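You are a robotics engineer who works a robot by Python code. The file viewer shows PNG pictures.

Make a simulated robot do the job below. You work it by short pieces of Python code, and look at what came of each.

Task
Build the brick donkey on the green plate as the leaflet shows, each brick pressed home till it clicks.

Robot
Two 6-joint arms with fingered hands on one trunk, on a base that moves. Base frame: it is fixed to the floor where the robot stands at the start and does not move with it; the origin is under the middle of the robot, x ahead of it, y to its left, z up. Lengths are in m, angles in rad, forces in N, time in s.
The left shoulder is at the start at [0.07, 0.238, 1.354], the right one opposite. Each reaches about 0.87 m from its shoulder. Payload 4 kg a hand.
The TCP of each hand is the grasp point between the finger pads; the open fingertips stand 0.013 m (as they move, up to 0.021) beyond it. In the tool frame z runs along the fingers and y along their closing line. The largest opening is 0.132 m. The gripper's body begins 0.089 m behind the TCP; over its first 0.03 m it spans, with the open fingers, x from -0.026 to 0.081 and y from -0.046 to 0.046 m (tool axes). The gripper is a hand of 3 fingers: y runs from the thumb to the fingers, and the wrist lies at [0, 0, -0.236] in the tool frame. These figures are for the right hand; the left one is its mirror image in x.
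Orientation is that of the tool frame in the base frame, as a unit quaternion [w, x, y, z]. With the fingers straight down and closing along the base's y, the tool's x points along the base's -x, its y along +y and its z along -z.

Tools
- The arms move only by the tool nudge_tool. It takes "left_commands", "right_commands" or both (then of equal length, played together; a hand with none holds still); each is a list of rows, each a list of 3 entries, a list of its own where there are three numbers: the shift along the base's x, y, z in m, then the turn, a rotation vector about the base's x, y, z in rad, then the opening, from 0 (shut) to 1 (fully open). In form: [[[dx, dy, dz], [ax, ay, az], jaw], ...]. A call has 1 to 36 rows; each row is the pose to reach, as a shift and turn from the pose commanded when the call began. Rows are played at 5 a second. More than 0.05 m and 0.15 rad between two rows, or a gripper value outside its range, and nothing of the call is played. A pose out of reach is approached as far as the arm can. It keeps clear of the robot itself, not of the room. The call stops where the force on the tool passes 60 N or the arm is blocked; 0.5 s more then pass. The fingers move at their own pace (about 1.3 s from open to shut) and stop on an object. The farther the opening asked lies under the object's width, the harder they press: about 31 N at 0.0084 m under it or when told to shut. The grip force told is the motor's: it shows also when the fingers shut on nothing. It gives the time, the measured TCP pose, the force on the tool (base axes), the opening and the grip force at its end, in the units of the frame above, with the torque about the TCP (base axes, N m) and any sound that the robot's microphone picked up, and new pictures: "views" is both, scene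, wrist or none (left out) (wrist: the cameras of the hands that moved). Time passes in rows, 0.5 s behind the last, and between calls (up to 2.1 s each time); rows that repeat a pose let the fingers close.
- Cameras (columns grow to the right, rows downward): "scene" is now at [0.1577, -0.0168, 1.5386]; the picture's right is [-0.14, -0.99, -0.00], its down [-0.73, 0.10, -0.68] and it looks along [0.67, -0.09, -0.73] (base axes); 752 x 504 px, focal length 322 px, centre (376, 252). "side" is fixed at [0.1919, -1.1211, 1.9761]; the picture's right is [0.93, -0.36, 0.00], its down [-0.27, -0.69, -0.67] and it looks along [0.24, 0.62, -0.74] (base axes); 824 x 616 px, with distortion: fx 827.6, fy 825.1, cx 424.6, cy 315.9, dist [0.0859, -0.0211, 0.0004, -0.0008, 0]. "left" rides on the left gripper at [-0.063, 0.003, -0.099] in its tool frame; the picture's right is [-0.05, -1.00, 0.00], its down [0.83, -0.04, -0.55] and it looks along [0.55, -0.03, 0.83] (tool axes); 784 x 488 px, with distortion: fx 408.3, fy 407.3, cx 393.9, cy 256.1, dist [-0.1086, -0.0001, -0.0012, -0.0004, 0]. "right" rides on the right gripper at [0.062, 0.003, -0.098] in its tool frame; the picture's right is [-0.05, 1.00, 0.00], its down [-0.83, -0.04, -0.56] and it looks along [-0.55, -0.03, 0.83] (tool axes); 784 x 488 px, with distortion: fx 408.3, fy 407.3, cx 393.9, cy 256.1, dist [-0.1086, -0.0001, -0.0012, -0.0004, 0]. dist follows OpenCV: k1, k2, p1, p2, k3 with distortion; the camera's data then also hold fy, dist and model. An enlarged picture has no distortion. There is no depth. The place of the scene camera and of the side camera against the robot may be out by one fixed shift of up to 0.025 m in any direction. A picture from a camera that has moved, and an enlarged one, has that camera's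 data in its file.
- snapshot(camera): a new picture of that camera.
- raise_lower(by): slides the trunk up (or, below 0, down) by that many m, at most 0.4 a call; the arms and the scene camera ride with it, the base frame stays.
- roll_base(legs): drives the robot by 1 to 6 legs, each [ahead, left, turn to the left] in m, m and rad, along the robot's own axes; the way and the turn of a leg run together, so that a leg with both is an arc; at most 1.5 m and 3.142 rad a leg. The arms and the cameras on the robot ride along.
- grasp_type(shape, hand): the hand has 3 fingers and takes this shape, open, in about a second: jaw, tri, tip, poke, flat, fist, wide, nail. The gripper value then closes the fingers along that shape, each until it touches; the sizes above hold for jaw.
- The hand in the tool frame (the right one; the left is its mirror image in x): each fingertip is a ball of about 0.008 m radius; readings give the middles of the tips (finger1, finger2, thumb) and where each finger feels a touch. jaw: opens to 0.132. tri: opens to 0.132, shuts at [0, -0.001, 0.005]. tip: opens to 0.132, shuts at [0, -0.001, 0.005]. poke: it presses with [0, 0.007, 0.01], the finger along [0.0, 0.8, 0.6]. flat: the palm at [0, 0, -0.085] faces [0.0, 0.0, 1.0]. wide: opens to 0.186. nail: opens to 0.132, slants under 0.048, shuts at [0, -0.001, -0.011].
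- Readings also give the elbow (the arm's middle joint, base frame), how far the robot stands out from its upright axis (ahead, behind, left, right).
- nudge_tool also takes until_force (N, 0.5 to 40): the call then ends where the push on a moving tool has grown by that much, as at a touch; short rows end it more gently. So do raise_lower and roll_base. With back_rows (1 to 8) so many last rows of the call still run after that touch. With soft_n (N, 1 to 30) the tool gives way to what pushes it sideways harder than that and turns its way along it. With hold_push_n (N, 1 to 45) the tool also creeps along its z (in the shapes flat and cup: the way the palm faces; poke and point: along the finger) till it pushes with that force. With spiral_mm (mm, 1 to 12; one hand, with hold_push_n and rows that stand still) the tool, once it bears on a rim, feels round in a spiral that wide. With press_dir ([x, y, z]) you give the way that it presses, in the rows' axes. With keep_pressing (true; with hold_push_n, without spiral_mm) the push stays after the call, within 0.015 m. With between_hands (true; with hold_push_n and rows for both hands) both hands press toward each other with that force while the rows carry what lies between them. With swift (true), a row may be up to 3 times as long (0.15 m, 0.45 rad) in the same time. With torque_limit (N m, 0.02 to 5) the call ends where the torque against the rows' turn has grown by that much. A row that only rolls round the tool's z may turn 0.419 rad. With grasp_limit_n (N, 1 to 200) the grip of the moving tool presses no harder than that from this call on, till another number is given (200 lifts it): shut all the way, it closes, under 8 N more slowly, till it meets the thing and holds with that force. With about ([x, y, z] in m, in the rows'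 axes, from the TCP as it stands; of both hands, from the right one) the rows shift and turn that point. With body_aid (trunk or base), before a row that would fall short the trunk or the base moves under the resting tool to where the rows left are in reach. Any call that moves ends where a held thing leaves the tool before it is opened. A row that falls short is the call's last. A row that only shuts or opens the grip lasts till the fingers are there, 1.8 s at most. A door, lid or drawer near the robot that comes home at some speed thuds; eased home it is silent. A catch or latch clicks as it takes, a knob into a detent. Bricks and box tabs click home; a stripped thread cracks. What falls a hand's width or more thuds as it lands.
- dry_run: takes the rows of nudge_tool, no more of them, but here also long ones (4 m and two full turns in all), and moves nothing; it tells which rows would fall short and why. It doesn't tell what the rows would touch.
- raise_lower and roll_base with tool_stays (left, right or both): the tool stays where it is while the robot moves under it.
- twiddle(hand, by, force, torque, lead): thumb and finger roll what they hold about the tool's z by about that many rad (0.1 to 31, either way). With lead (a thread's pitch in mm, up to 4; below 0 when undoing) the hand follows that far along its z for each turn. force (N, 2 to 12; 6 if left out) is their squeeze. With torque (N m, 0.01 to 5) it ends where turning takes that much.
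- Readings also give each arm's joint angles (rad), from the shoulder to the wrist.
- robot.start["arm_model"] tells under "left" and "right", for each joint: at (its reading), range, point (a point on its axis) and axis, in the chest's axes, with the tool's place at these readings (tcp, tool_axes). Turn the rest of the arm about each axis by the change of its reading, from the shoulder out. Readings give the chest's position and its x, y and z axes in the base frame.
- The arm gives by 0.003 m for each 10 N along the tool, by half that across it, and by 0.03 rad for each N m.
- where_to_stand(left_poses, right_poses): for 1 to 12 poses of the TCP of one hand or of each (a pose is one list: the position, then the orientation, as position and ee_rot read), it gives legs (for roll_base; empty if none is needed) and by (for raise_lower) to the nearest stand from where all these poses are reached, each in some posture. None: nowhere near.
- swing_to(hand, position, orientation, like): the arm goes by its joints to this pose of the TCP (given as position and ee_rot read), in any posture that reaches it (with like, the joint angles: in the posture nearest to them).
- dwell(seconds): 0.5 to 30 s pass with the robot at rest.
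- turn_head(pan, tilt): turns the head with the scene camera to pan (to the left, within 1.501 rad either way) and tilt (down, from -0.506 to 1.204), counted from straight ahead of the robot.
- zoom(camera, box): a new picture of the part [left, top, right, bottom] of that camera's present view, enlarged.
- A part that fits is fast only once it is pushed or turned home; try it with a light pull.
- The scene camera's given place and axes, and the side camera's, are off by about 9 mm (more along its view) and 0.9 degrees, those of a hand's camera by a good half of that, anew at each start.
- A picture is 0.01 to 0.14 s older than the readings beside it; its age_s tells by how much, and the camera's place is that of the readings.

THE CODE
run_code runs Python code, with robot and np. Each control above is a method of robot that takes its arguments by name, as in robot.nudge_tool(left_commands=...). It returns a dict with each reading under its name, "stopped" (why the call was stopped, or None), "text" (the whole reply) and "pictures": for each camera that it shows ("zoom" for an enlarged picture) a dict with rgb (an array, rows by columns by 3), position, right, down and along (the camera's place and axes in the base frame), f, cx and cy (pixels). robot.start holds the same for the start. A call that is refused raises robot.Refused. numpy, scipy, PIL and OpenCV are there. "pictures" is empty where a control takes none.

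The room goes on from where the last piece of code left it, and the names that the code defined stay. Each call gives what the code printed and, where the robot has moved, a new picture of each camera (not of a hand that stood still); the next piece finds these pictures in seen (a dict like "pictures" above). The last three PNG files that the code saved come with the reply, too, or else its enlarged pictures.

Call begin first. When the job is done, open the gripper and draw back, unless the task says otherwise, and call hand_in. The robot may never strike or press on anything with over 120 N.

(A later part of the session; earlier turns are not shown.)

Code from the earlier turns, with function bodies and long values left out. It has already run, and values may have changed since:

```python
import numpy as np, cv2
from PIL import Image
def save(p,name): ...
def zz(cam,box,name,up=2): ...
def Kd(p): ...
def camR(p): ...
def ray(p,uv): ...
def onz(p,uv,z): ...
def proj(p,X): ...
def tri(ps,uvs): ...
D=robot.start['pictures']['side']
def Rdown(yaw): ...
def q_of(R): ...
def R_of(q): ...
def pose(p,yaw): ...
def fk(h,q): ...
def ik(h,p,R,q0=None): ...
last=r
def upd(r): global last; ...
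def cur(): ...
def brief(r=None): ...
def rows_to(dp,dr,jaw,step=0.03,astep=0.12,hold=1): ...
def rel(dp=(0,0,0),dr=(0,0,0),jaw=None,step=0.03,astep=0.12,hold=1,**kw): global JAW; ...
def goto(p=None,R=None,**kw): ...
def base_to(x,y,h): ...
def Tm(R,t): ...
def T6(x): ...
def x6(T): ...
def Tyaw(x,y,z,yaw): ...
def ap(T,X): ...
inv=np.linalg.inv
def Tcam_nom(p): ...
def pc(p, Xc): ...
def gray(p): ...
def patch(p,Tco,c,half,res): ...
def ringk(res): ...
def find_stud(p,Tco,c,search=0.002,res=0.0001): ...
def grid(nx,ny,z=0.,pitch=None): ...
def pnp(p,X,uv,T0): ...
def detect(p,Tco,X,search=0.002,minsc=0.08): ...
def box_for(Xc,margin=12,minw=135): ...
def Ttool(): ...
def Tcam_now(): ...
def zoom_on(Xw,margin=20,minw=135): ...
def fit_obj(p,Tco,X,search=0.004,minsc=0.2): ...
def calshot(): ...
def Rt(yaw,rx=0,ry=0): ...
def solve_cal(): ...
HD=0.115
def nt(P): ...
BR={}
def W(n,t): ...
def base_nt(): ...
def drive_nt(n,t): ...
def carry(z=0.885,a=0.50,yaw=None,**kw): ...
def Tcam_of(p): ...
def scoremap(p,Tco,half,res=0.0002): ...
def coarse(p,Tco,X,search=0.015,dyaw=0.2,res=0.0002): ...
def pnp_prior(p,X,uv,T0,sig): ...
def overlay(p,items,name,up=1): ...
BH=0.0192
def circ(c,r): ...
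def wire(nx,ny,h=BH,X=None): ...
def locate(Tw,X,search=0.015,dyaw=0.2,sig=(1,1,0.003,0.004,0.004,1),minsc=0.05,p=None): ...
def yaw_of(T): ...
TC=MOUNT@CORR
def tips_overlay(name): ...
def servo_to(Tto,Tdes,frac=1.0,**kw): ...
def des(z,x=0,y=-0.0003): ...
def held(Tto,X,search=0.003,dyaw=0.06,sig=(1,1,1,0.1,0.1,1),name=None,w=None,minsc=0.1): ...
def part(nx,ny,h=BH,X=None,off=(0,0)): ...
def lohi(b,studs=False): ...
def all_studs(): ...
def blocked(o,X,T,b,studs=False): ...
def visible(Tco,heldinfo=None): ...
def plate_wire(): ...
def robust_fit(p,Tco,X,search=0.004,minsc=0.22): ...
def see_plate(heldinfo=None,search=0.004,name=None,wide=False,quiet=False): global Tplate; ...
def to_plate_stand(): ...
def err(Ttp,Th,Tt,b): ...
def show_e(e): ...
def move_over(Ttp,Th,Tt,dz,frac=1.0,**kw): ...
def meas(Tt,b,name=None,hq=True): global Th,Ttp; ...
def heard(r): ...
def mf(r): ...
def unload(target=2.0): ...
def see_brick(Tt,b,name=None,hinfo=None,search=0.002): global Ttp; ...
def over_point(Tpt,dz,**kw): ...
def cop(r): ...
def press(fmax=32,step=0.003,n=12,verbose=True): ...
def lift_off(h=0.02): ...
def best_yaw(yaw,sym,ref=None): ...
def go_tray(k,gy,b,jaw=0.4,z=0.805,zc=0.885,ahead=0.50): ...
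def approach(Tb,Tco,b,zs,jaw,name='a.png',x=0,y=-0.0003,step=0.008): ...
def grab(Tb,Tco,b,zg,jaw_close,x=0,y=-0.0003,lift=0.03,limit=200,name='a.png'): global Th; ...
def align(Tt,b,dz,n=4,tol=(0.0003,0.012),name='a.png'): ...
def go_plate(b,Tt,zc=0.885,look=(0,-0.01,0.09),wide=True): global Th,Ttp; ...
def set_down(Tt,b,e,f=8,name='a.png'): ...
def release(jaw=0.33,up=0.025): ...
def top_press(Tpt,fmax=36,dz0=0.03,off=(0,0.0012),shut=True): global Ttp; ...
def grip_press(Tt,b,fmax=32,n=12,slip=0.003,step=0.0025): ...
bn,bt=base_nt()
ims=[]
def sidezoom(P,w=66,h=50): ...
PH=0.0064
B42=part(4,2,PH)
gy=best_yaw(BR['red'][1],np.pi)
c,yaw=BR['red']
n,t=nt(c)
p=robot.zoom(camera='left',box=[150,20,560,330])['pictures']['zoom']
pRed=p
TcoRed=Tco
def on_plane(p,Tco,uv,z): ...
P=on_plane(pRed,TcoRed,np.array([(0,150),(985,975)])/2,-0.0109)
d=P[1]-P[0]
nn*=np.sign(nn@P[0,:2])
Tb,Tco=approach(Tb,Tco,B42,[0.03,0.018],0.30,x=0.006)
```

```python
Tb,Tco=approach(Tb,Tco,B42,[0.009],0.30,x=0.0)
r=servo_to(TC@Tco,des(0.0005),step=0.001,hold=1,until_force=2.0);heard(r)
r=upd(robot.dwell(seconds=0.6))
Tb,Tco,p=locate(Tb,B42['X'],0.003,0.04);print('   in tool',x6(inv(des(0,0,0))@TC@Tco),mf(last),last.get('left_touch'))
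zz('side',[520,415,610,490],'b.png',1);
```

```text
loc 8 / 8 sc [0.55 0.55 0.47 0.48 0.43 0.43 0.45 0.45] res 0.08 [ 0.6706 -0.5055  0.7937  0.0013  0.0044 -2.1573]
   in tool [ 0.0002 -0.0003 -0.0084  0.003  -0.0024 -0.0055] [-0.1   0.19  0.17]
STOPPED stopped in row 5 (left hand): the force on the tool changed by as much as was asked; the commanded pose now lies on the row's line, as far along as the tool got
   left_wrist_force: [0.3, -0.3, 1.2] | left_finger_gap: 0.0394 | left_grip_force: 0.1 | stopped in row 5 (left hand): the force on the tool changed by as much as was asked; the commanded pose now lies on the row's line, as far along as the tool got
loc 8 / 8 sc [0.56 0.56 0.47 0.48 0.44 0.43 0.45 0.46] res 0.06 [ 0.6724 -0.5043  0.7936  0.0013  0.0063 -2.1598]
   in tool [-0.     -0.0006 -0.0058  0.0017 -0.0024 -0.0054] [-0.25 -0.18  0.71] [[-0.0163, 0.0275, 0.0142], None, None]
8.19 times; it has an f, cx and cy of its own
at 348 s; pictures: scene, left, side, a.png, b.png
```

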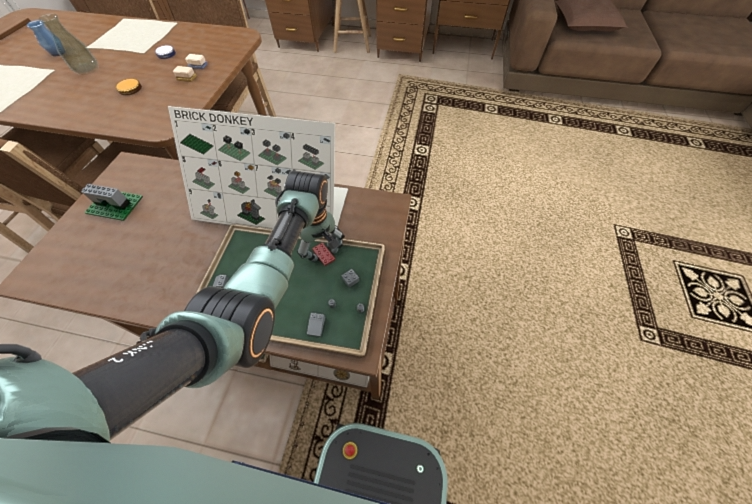

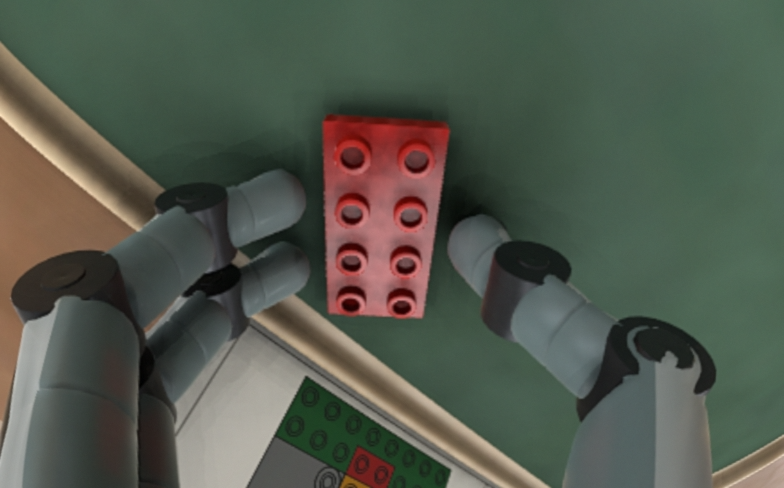

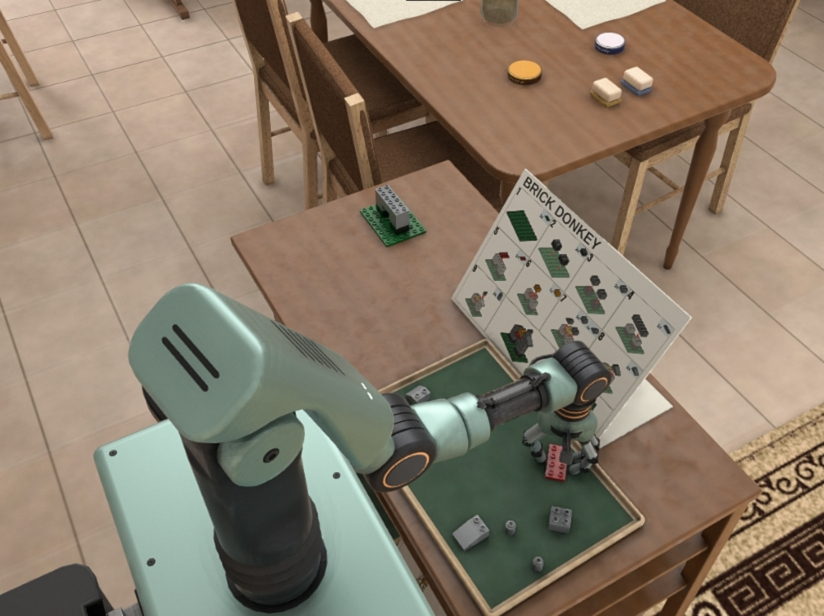

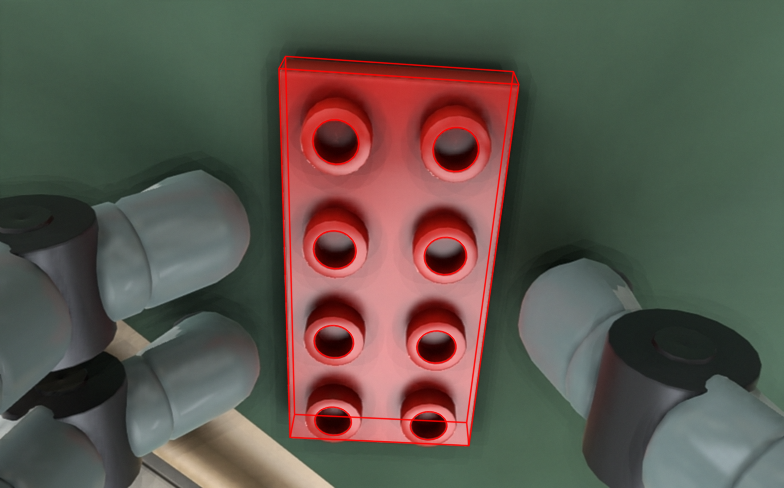

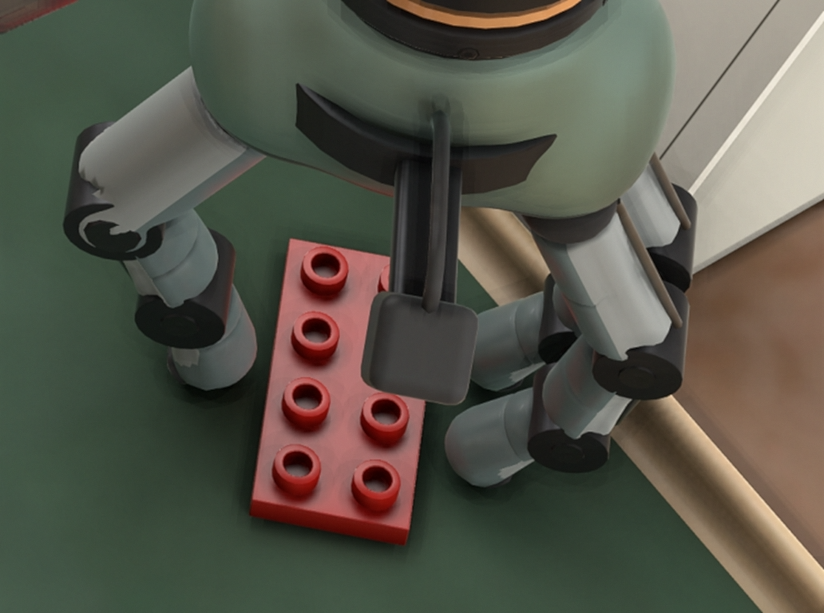

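```python
r=servo_to(TC@Tco,des(0.0078),step=0.001,hold=2)
Tb,Tco,p=locate(Tb,B42['X'],0.003,0.04);print('   in tool',x6(inv(des(0,0,0))@TC@Tco),mf(last),last.get('left_touch'))
r=rel(jaw=0.08,hold=6,grasp_limit_n=10);heard(r);print(r['left_fingertips'])
Th,p=held(TC@Tco,B42['X'],search=0.004)
r=rel([0,0,0.005],step=0.002,hold=3);heard(r);print(r['left_fingertips'])
Th,p=held(Th,B42['X'],search=0.004,name='a.png',w=wire(4,2,PH))
zz('side',[520,415,610,490],'b.png',1);
```

```text
loc 8 / 8 sc [0.55 0.55 0.46 0.47 0.44 0.43 0.45 0.46] res 0.07 [ 0.672  -0.5043  0.7944  0.0016  0.0055 -2.1578]
   in tool [ 0.0002 -0.0008 -0.0078  0.0018 -0.0021  0.0036] [ 0.06 -0.08 -0.18] None
   left_wrist_force: [-0.9, -0.1, 4.0] | left_mean force: [0.37, -0.28, 2.51] | left_finger_gap: 0.0185 | left_grip_force: 4.7 | left_touch: [[-0.0108, 0.0146, 0.0105], [0.0121, 0.0151, 0.0123], [0.0013, -0.0125, 0.0102]]
[[-0.0121, 0.0166, 0.0049], [0.0125, 0.017, 0.0053], [0.0003, -0.0147, 0.0029]]
held 8 / 8 [0.56 0.56 0.2  0.38 0.37 0.35 0.43 0.46] res 0.18 [ 0.0003 -0.0009 -0.0093 -0.0045 -0.0083  0.0036]
   left_wrist_force: [0.3, -0.4, -0.6] | left_mean force: [-0.22, 0.22, -0.02] | left_finger_gap: 0.0166 | left_grip_force: 7.4 | left_touch: [[-0.0114, 0.014, 0.0126], [0.0112, 0.0152, 0.0139], [0.001, -0.0148, 0.0123]]
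[[-0.0121, 0.0166, 0.005], [0.0123, 0.0152, 0.0053], [0.0003, -0.0147, 0.0029]]
held 8 / 8 [0.56 0.54 0.18 0.36 0.39 0.31 0.43 0.47] res 0.15 [ 0.0001 -0.0008 -0.0102 -0.003  -0.0063  0.0068]
8.19 times; it has an f, cx and cy of its own
at 352 s; pictures: scene, left, side, a.png, b.png
```

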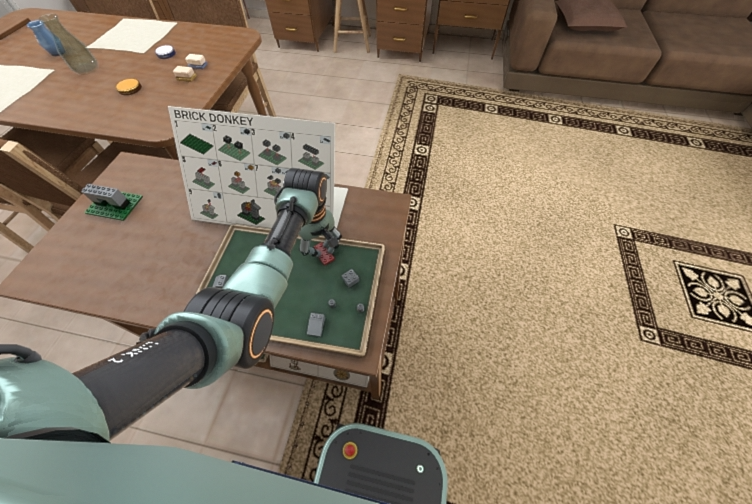

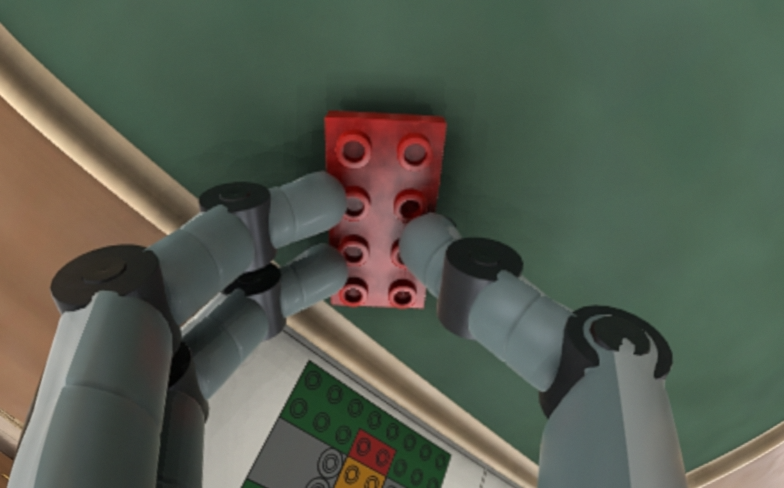

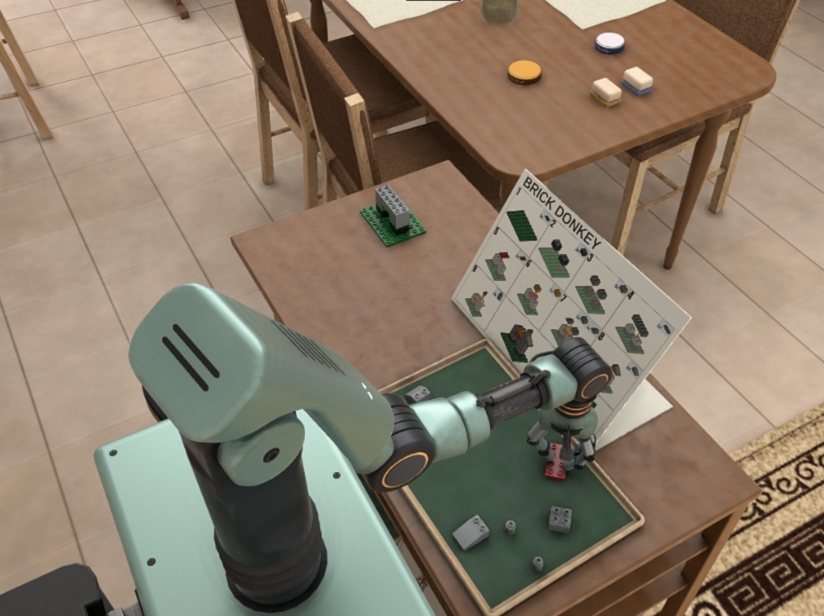

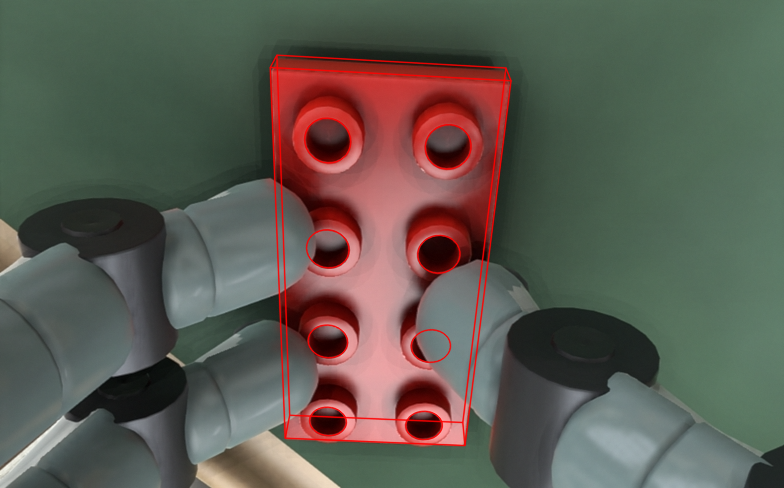

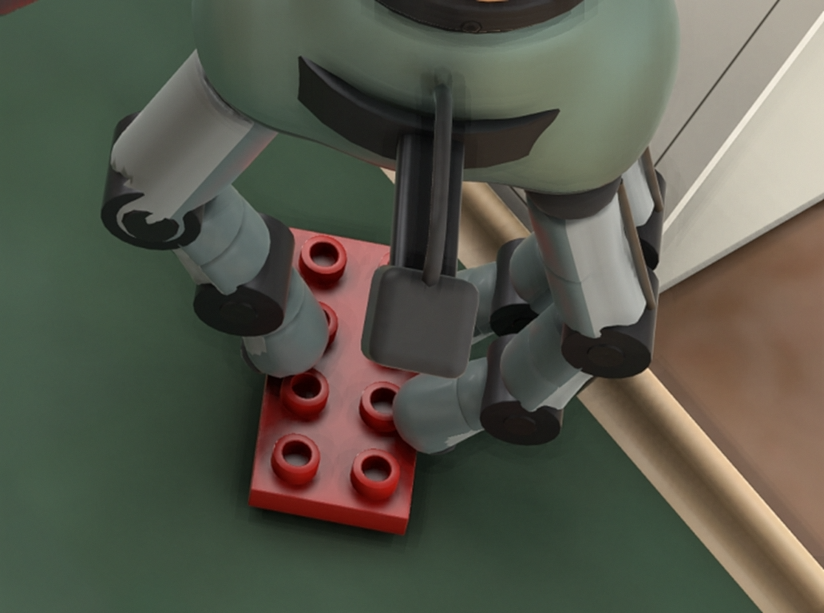

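```python
r=rel([0,0,-0.003],step=0.001,hold=1);print(mf(r))
r=rel([-0.07,0.045,0],step=0.005,hold=2,until_force=5);heard(r)
r=rel([0,0,-0.003],step=0.001,hold=2,until_force=2);heard(r)
r=rel(jaw=0.33,hold=4)
r=rel([0,0,0.03],step=0.005,hold=2)
Tb,Tco,p=locate(Tyaw(-0.07,0.045,0,0)@Tb,B42['X'],0.007,0.15);overlay(p,[(Tco,wire(4,2,PH),(0,255,255))],'a.png')
```

```text
[1.3 1.1 2.1]
   left_wrist_force: [0.4, 0.2, 3.7] | left_mean force: [0.9, -0.28, 2.43] | left_finger_gap: 0.0182 | left_grip_force: 10.9 | left_touch: [[-0.0108, 0.0149, 0.0124], [0.0118, 0.0147, 0.0129], [-0.0002, -0.0154, 0.0131]]
STOPPED stopped in row 3 (left hand): the force on the tool changed by as much as was asked; the commanded pose now lies on the row's line, as far along as the tool got
   left_wrist_force: [0.8, 0.4, 0.9] | left_finger_gap: 0.0182 | left_grip_force: 9.7 | left_touch: [[-0.0119, 0.0156, 0.0121], [0.0105, 0.0151, 0.0126], [-0.0003, -0.0157, 0.0131]] | stopped in row 3 (left hand): the force on the tool changed by as much as was asked; the commanded pose now lies on the row's line, as far along as the tool got
loc 8 / 8 sc [0.46 0.45 0.45 0.44 0.44 0.44 0.44 0.47] res 0.05 [ 0.6011 -0.46    0.7942 -0.0003  0.0048 -2.1578]
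at 362 s; pictures: scene, left, side, a.png
```

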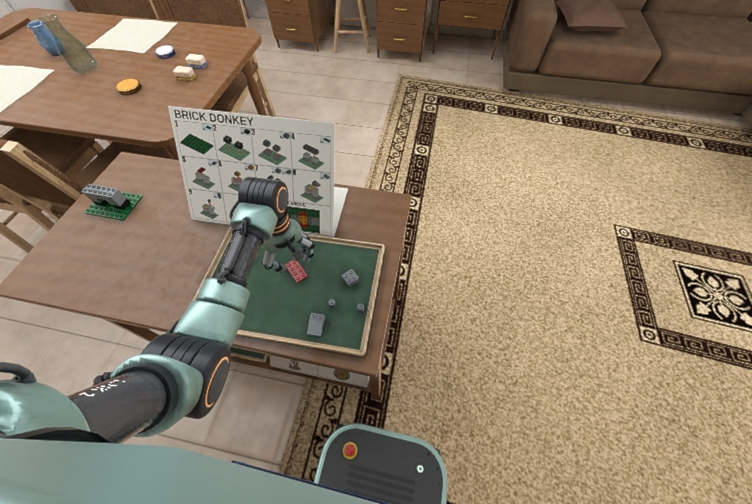

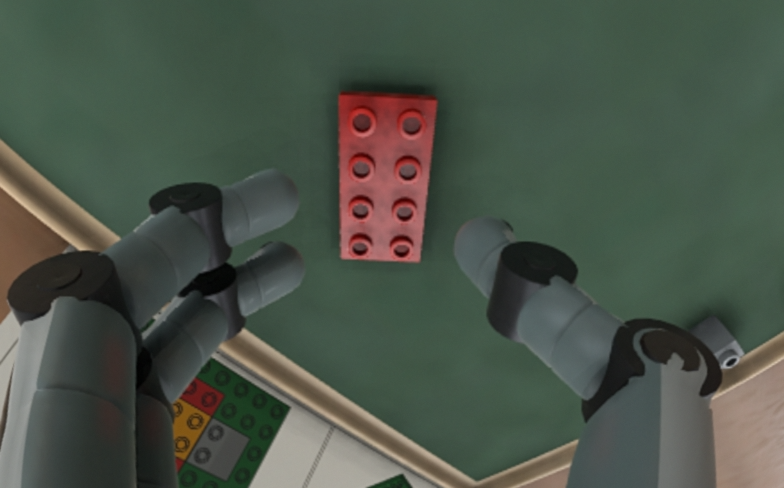

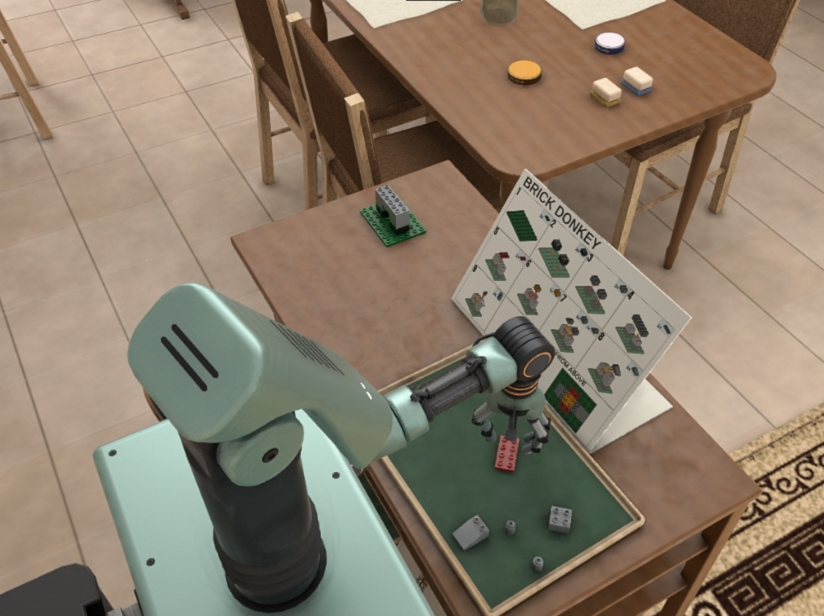

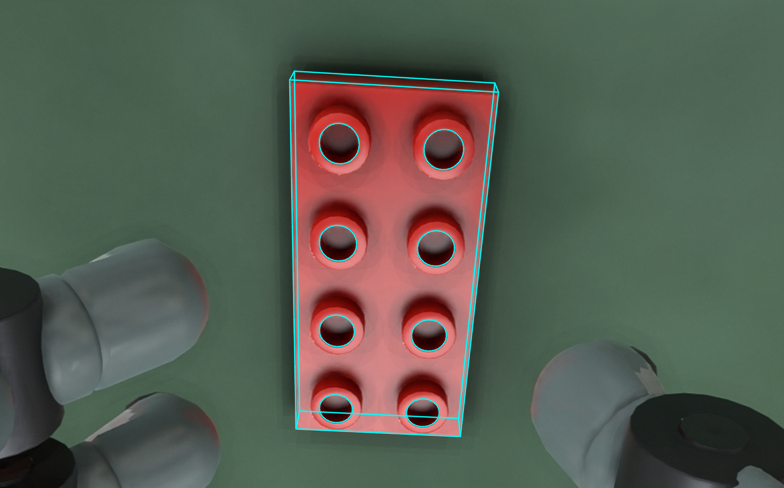

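```python
upd(robot.grasp_type(shape='nail',hand='left'));r=rel(jaw=0.32,hold=5);print(r['left_fingertips'],r['left_finger_gap'])
Tb,Tco,p=locate(Tb,B42['X'],0.004,0.05)
Tb,Tco=approach(Tb,Tco,B42,[0.005,-0.005],0.32,x=0.0)
r=servo_to(TC@Tco,des(-0.015),step=0.001,hold=1,until_force=2.5);heard(r)
r=upd(robot.dwell(seconds=0.6))
Tb,Tco,p=locate(Tb,B42['X'],0.003,0.04);print('   in tool',x6(inv(des(0,0,0))@TC@Tco),mf(last),last.get('left_touch'),last['left_fingertips'])
zz('side',[460,410,560,490],'b.png',1);
```

```text
[[-0.0125, 0.0299, -0.0106], [0.0118, 0.0293, -0.0111], [-0.0001, -0.0299, -0.0111]] 0.041
loc 8 / 8 sc [0.47 0.46 0.45 0.45 0.45 0.45 0.45 0.47] res 0.06 [ 0.6011 -0.4599  0.7942 -0.0008  0.0036 -2.1577]
loc 8 / 8 sc [0.57 0.55 0.48 0.47 0.44 0.45 0.46 0.49] res 0.08 [ 0.603  -0.4604  0.7948  0.0024  0.0033 -2.1562]
   in tool [ 0.0007 -0.0012 -0.0059 -0.003   0.0008  0.0055] [-0.26  0.54  0.21]
loc 8 / 8 sc [0.6  0.61 0.5  0.51 0.46 0.46 0.45 0.47] res 0.05 [ 0.601  -0.4593  0.794   0.0015  0.003  -2.1575]
   in tool [-0.0005  0.0008  0.0056 -0.      0.0006 -0.0037] [-0.35 -0.14 -0.36]
STOPPED stopped in row 10 (left hand): the force on the tool changed by as much as was asked; the commanded pose now lies on the row's line, as far along as the tool got
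   left_wrist_force: [0.1, 0.6, 1.9] | left_finger_gap: 0.0416 | left_grip_force: 0.1 | left_touch: [[-0.0163, 0.0245, -0.0037], [0.0071, 0.0253, -0.0026], -] | stopped in row 10 (left hand): the force on the tool changed by as much as was asked; the commanded pose now lies on the row's line, as far along as the tool got
loc 8 / 8 sc [0.57 0.57 0.47 0.49 0.43 0.44 0.44 0.47] res 0.06 [ 0.6027 -0.4595  0.7932  0.0008  0.0039 -2.157 ]
   in tool [-0.0001  0.0002  0.011   0.0069 -0.0039 -0.0037] [-0.07  0.46  1.55] [[-0.0137, 0.0253, -0.0029], None, None] [[-0.0125, 0.0299, -0.0106], [0.0118, 0.0293, -0.0111], [-0.0001, -0.0299, -0.0111]]
7.68 times; it has an f, cx and cy of its own
at 372 s; pictures: scene, left, side, a.png, b.png
```

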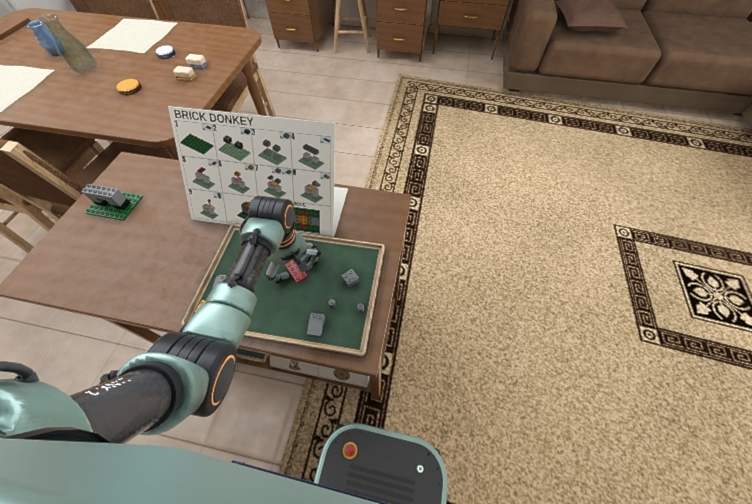

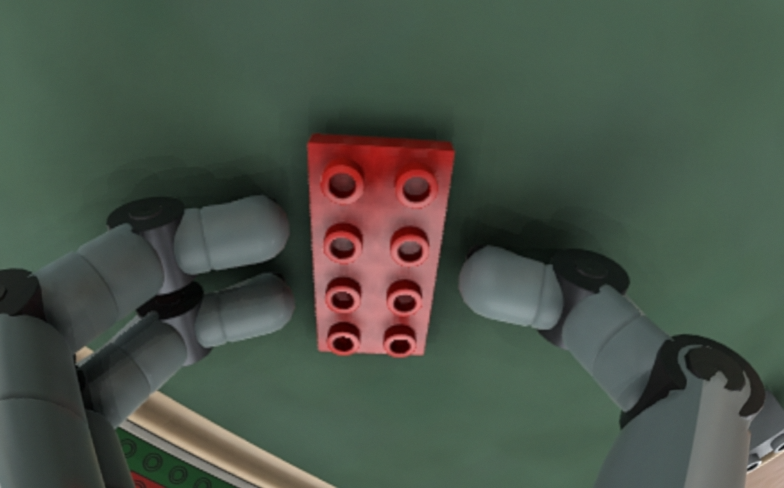

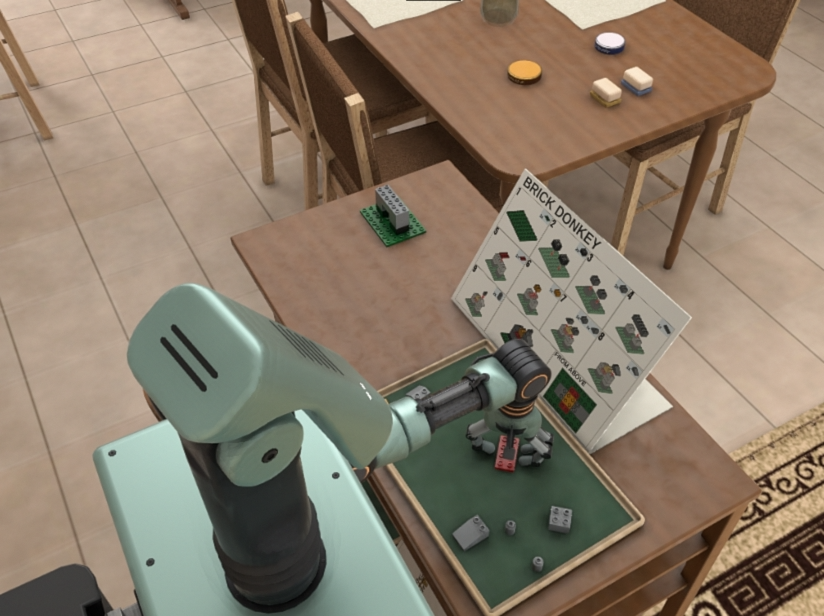

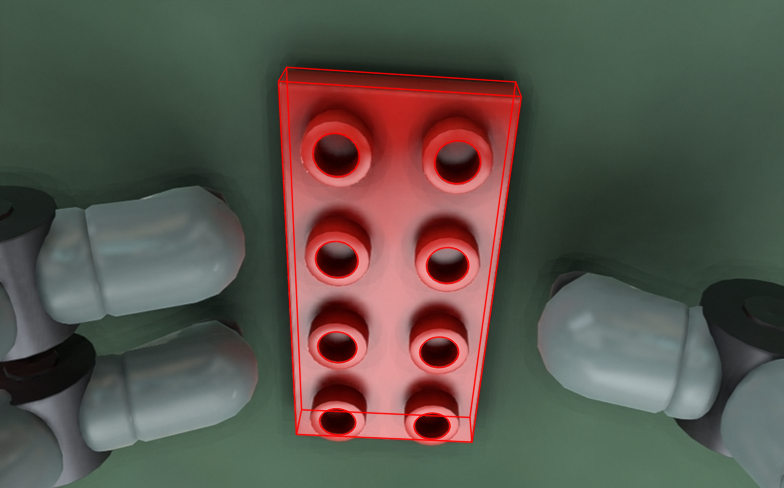

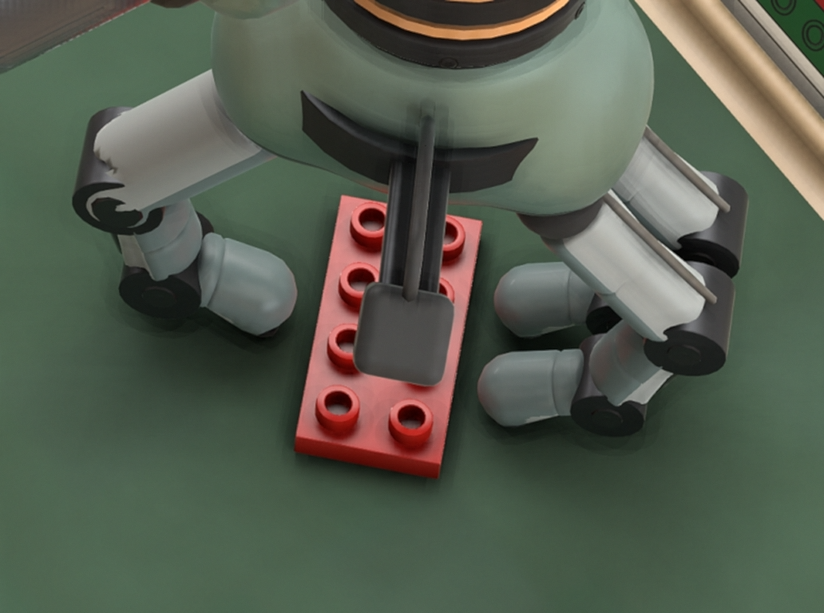

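```python
r=rel([0,0,0.0012],step=0.001,hold=2)
Tb,Tco,p=locate(Tb,B42['X'],0.003,0.04);print('   in tool',x6(inv(des(0,0,0))@TC@Tco),mf(last),last.get('left_touch'))
r=rel(jaw=0.12,hold=6,grasp_limit_n=15);heard(r);print(r['left_fingertips'])
Th,p=held(TC@Tco,B42['X'],search=0.004)
r=rel([0,0,0.006],step=0.002,hold=3);heard(r);print(r['left_fingertips'])
Th,p=held(Th,B42['X'],search=0.004)
r=upd(robot.dwell(seconds=10));heard(r)
Th,p=held(Th,B42['X'],search=0.004,name='a.png',w=wire(4,2,PH))
zz('side',[460,410,560,490],'b.png',1);
```

```text
loc 8 / 8 sc [0.62 0.62 0.52 0.53 0.46 0.47 0.45 0.48] res 0.05 [ 0.6022 -0.459   0.7939  0.0017  0.0033 -2.157 ]
   in tool [-0.0007  0.      0.0104  0.0066 -0.0048 -0.0035] [0.03 0.12 0.97] [[-0.0159, 0.0249, -0.0021], None, None]
   left_wrist_force: [-0.2, 0.2, 2.7] | left_mean force: [-0.06, 0.15, 1.62] | left_finger_gap: 0.0264 | left_grip_force: 4.9 | left_touch: [[-0.0112, 0.0148, -0.0069], [0.0125, 0.0144, -0.0073], [-0.0011, -0.0159, -0.0063]]
[[-0.012, 0.0202, -0.0106], [0.0122, 0.0209, -0.012], [-0.0002, -0.0228, -0.0123]]
held 8 / 8 [0.63 0.63 0.54 0.56 0.51 0.49 0.44 0.48] res 0.08 [-0.0006 -0.0006  0.0096  0.0061 -0.0064 -0.0045]
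   left_wrist_force: [-1.2, 0.7, -0.6] | left_mean force: [0.18, 0.29, -0.21] | left_finger_gap: 0.0236 | left_grip_force: 15.5 | left_touch: [[-0.0126, 0.0151, -0.0037], [0.0153, 0.0158, -0.0034], [0.0001, -0.0163, -0.0038]]
[[-0.0115, 0.02, -0.011], [0.0122, 0.0202, -0.011], [0.0002, -0.0219, -0.0118]]
held 8 / 8 [0.63 0.63 0.54 0.54 0.5  0.48 0.45 0.48] res 0.08 [-0.0007 -0.0005  0.0077  0.0037 -0.0014  0.003 ]
   left_wrist_force: [0.1, 0.8, -0.7] | left_mean force: [0.12, 0.01, 0.02] | left_finger_gap: 0.0231 | left_grip_force: 14.7 | left_touch: [[-0.0133, 0.0151, -0.0029], [0.016, 0.0162, -0.0031], [0.0003, -0.0164, -0.0023]]
held 8 / 8 [0.64 0.63 0.55 0.55 0.5  0.48 0.44 0.48] res 0.09 [-0.0007 -0.0003  0.0074 -0.0016 -0.0051  0.0035]
7.68 times; it has an f, cx and cy of its own
at 387 s; pictures: scene, left, side, a.png, b.png
```

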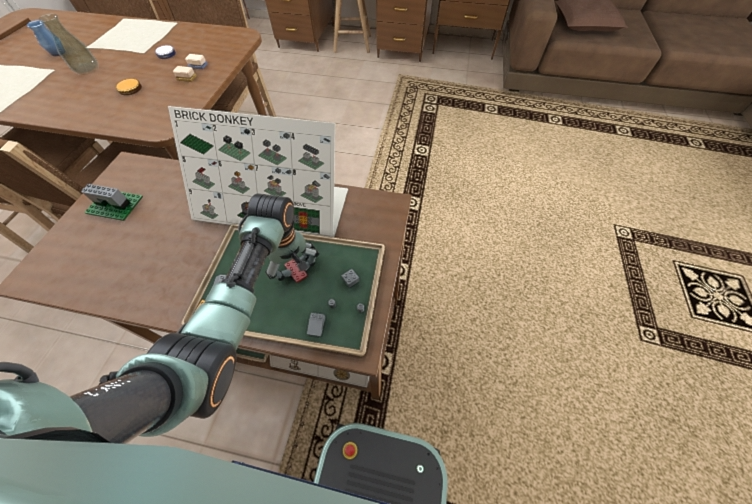

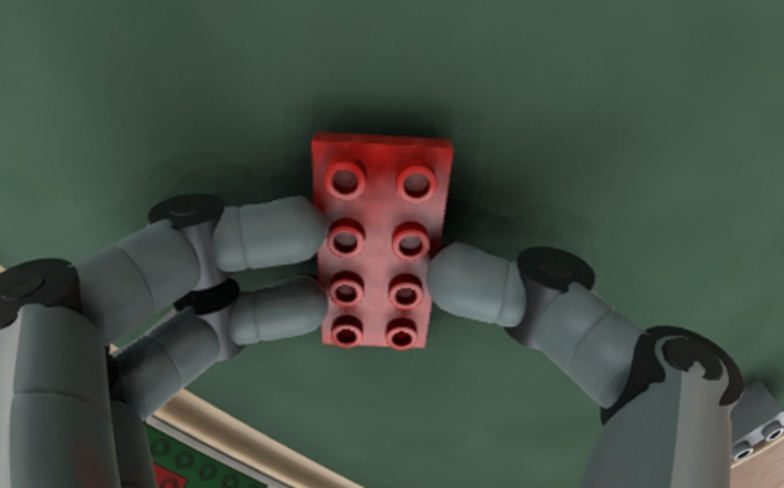

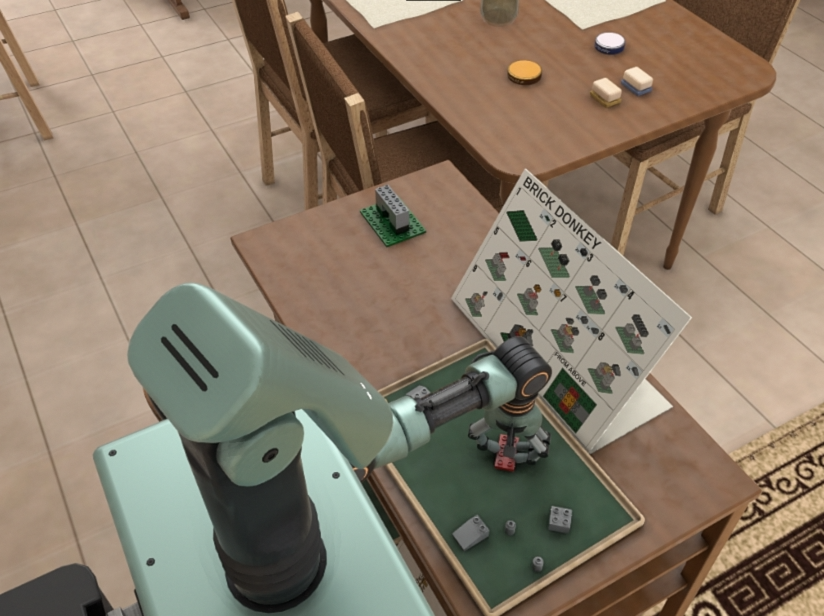

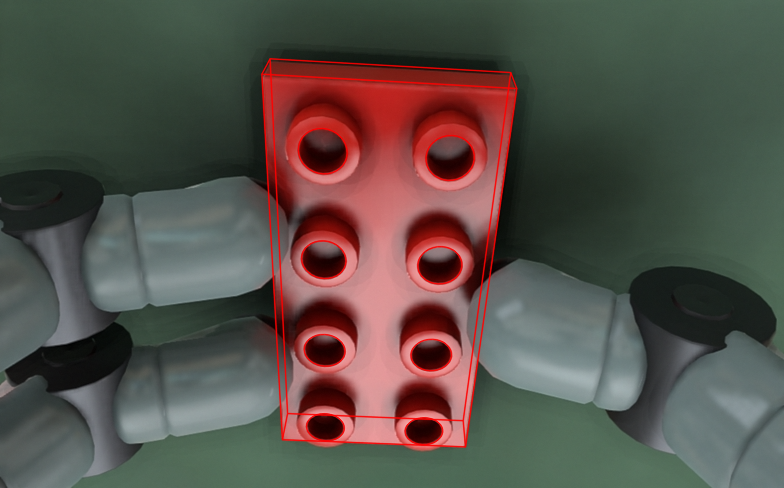

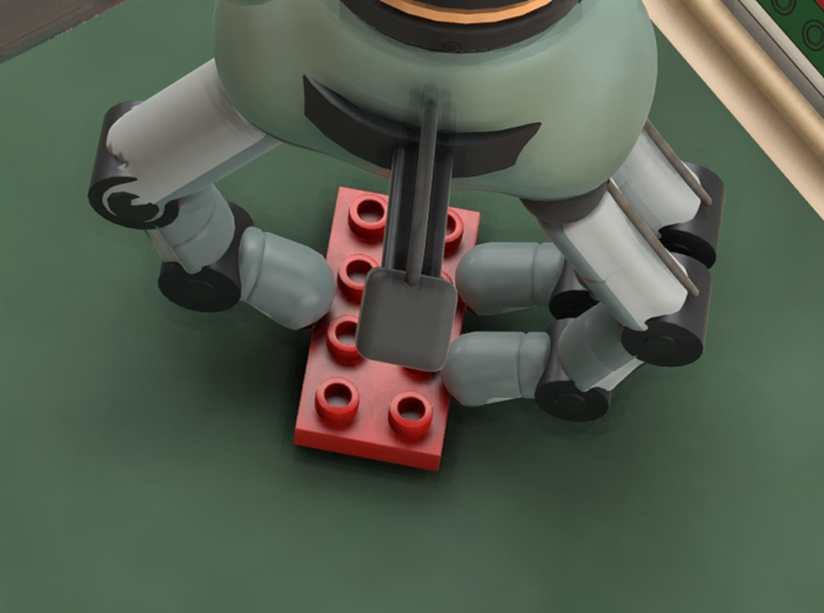

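```python
r=rel([0,0,0.012],step=0.003,hold=1)
r=upd(robot.dwell(seconds=6));heard(r)
Th,p=held(Th,B42['X'],search=0.003)
YR=HD-np.pi
if Th[2,3]<-0.0066:
    carry(0.888,yaw=YR,step=0.015,astep=0.08);Th,p=held(Th,B42['X'],search=0.003)
    to_plate_stand();Th,p=held(Th,B42['X'],search=0.003);heard(last)
    Ttp,p=see_plate((Th,B42),name='a.png',wide=True)
```

```text
left_wrist_force: [0.8, 0.3, 0.5] | left_mean force: [0.08, 0.07, -0.01] | left_finger_gap: 0.0233 | left_grip_force: 14.6 | left_touch: [[-0.0132, 0.0149, -0.003], [0.0162, 0.015, -0.0028], [-0.0001, -0.0165, -0.0031]]
held 8 / 8 [0.63 0.65 0.55 0.56 0.5  0.49 0.45 0.48] res 0.09 [-0.0007 -0.0004  0.0074  0.0036  0.0004  0.0045]
held 8 / 8 [0.5  0.52 0.55 0.51 0.55 0.52 0.5  0.49] res 0.12 [-0.0007 -0.0004  0.0074  0.0067 -0.0003  0.0051]
base nt [ 0.0674 -0.1642] odo [0.0807, -0.1545, 0.133] chest [0.0858, -0.1554, 1.3543] [0.9908, 0.1355, -0.0019] None
held 8 / 8 [0.55 0.54 0.54 0.53 0.52 0.47 0.48 0.47] res 0.11 [-0.0007 -0.0004  0.0074  0.0072  0.0018  0.005 ]
   left_wrist_force: [0.2, -0.7, -0.7] | left_finger_gap: 0.0234 | left_grip_force: 14.8 | left_touch: [[-0.0131, 0.0147, -0.0031], [0.0161, 0.0151, -0.0027], [0.001, -0.0151, -0.0031]]
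plate 3 / 13 res 0.0 [ 0.6067  0.1611  0.7891 -0.0007  0.006   0.1401]
at 400 s; pictures: scene, right, left, side, a.png
```

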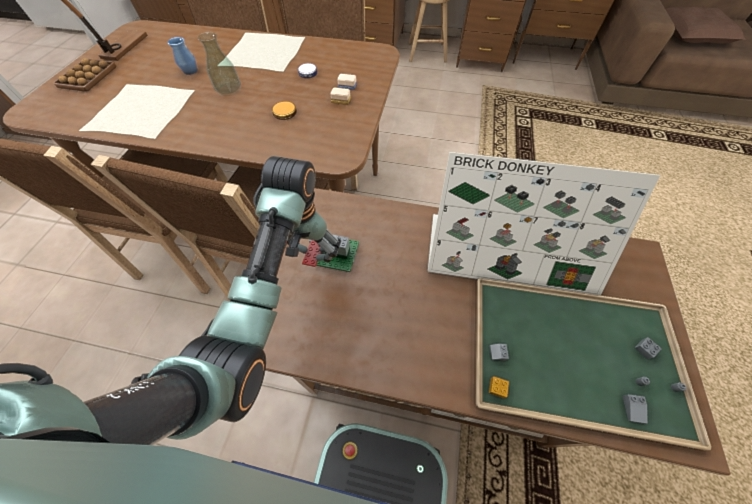

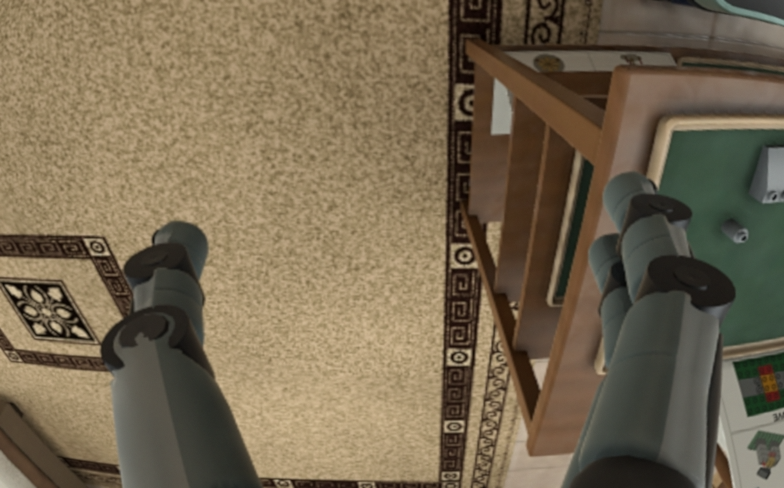

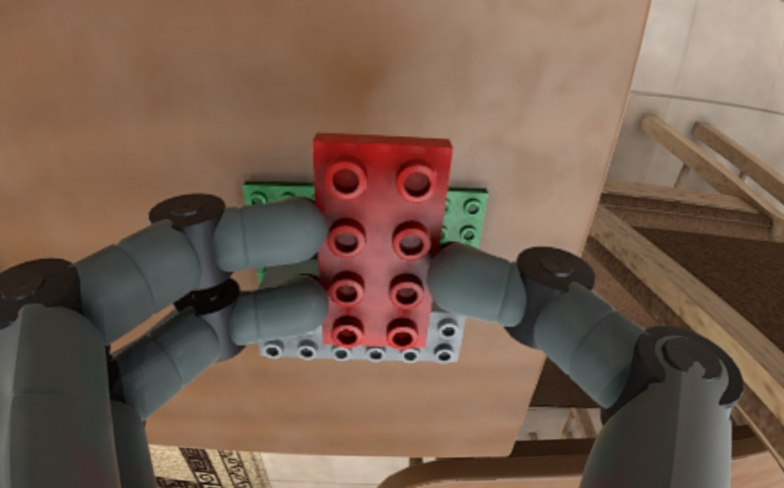

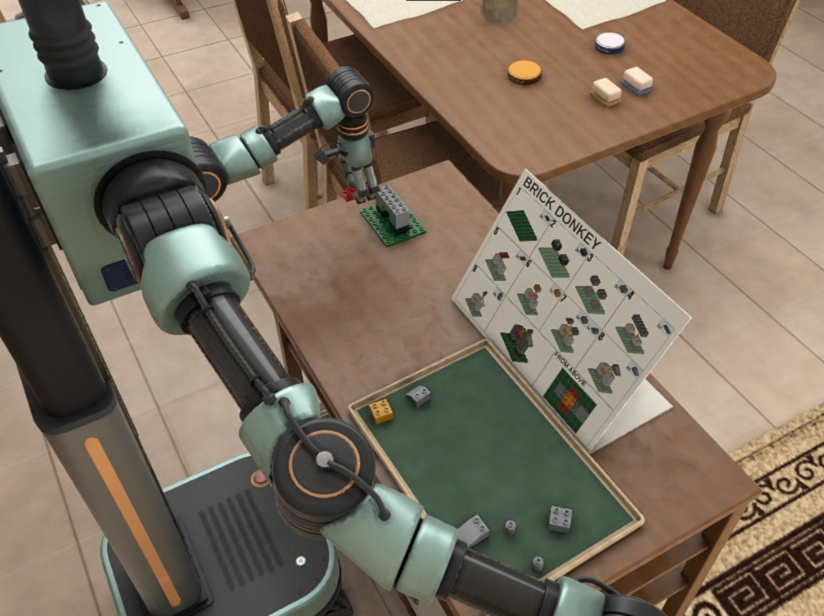

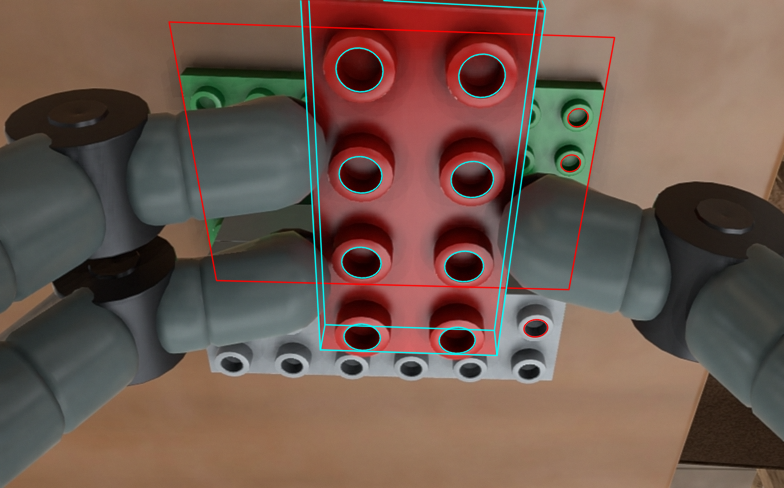

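```python
Tplate=Tyaw(0.6230,0.1640,0.7886,0.139)
goto(Tplate[:3,3]+[0.0,0,0.092],Rdown(yaw_of(Tplate)-np.pi),step=0.015,hold=2);brief()
Th,p=held(Th,B42['X'],search=0.003)
Ttp,p=see_plate((Th,B42),name='a.png')
Tt=Tyaw(0,0,3*BH+PH,np.pi)
show_e(err(Ttp,Th,Tt,B42))
```

```text
pos [0.6246 0.1635 0.8821] rpy [ 0.006  -0.0004 -3.0055] F [0.7, -0.6, -0.9] T [-0.03, 0.0, -0.02] gap 0.0234 grip 15.5 stopped None
held 8 / 8 [0.53 0.53 0.54 0.52 0.51 0.47 0.47 0.47] res 0.1 [-0.0007  0.0001  0.0074 -0.0187 -0.      0.0042]
plate 19 / 20 res 0.17 [ 0.6229  0.1644  0.7886 -0.0003  0.0042  0.138 ]
  err mm [-1.26 -0.94 37.18] mrad [-13.4   2.   -0. ]
at 403 s; pictures: scene, left, side, a.png
```

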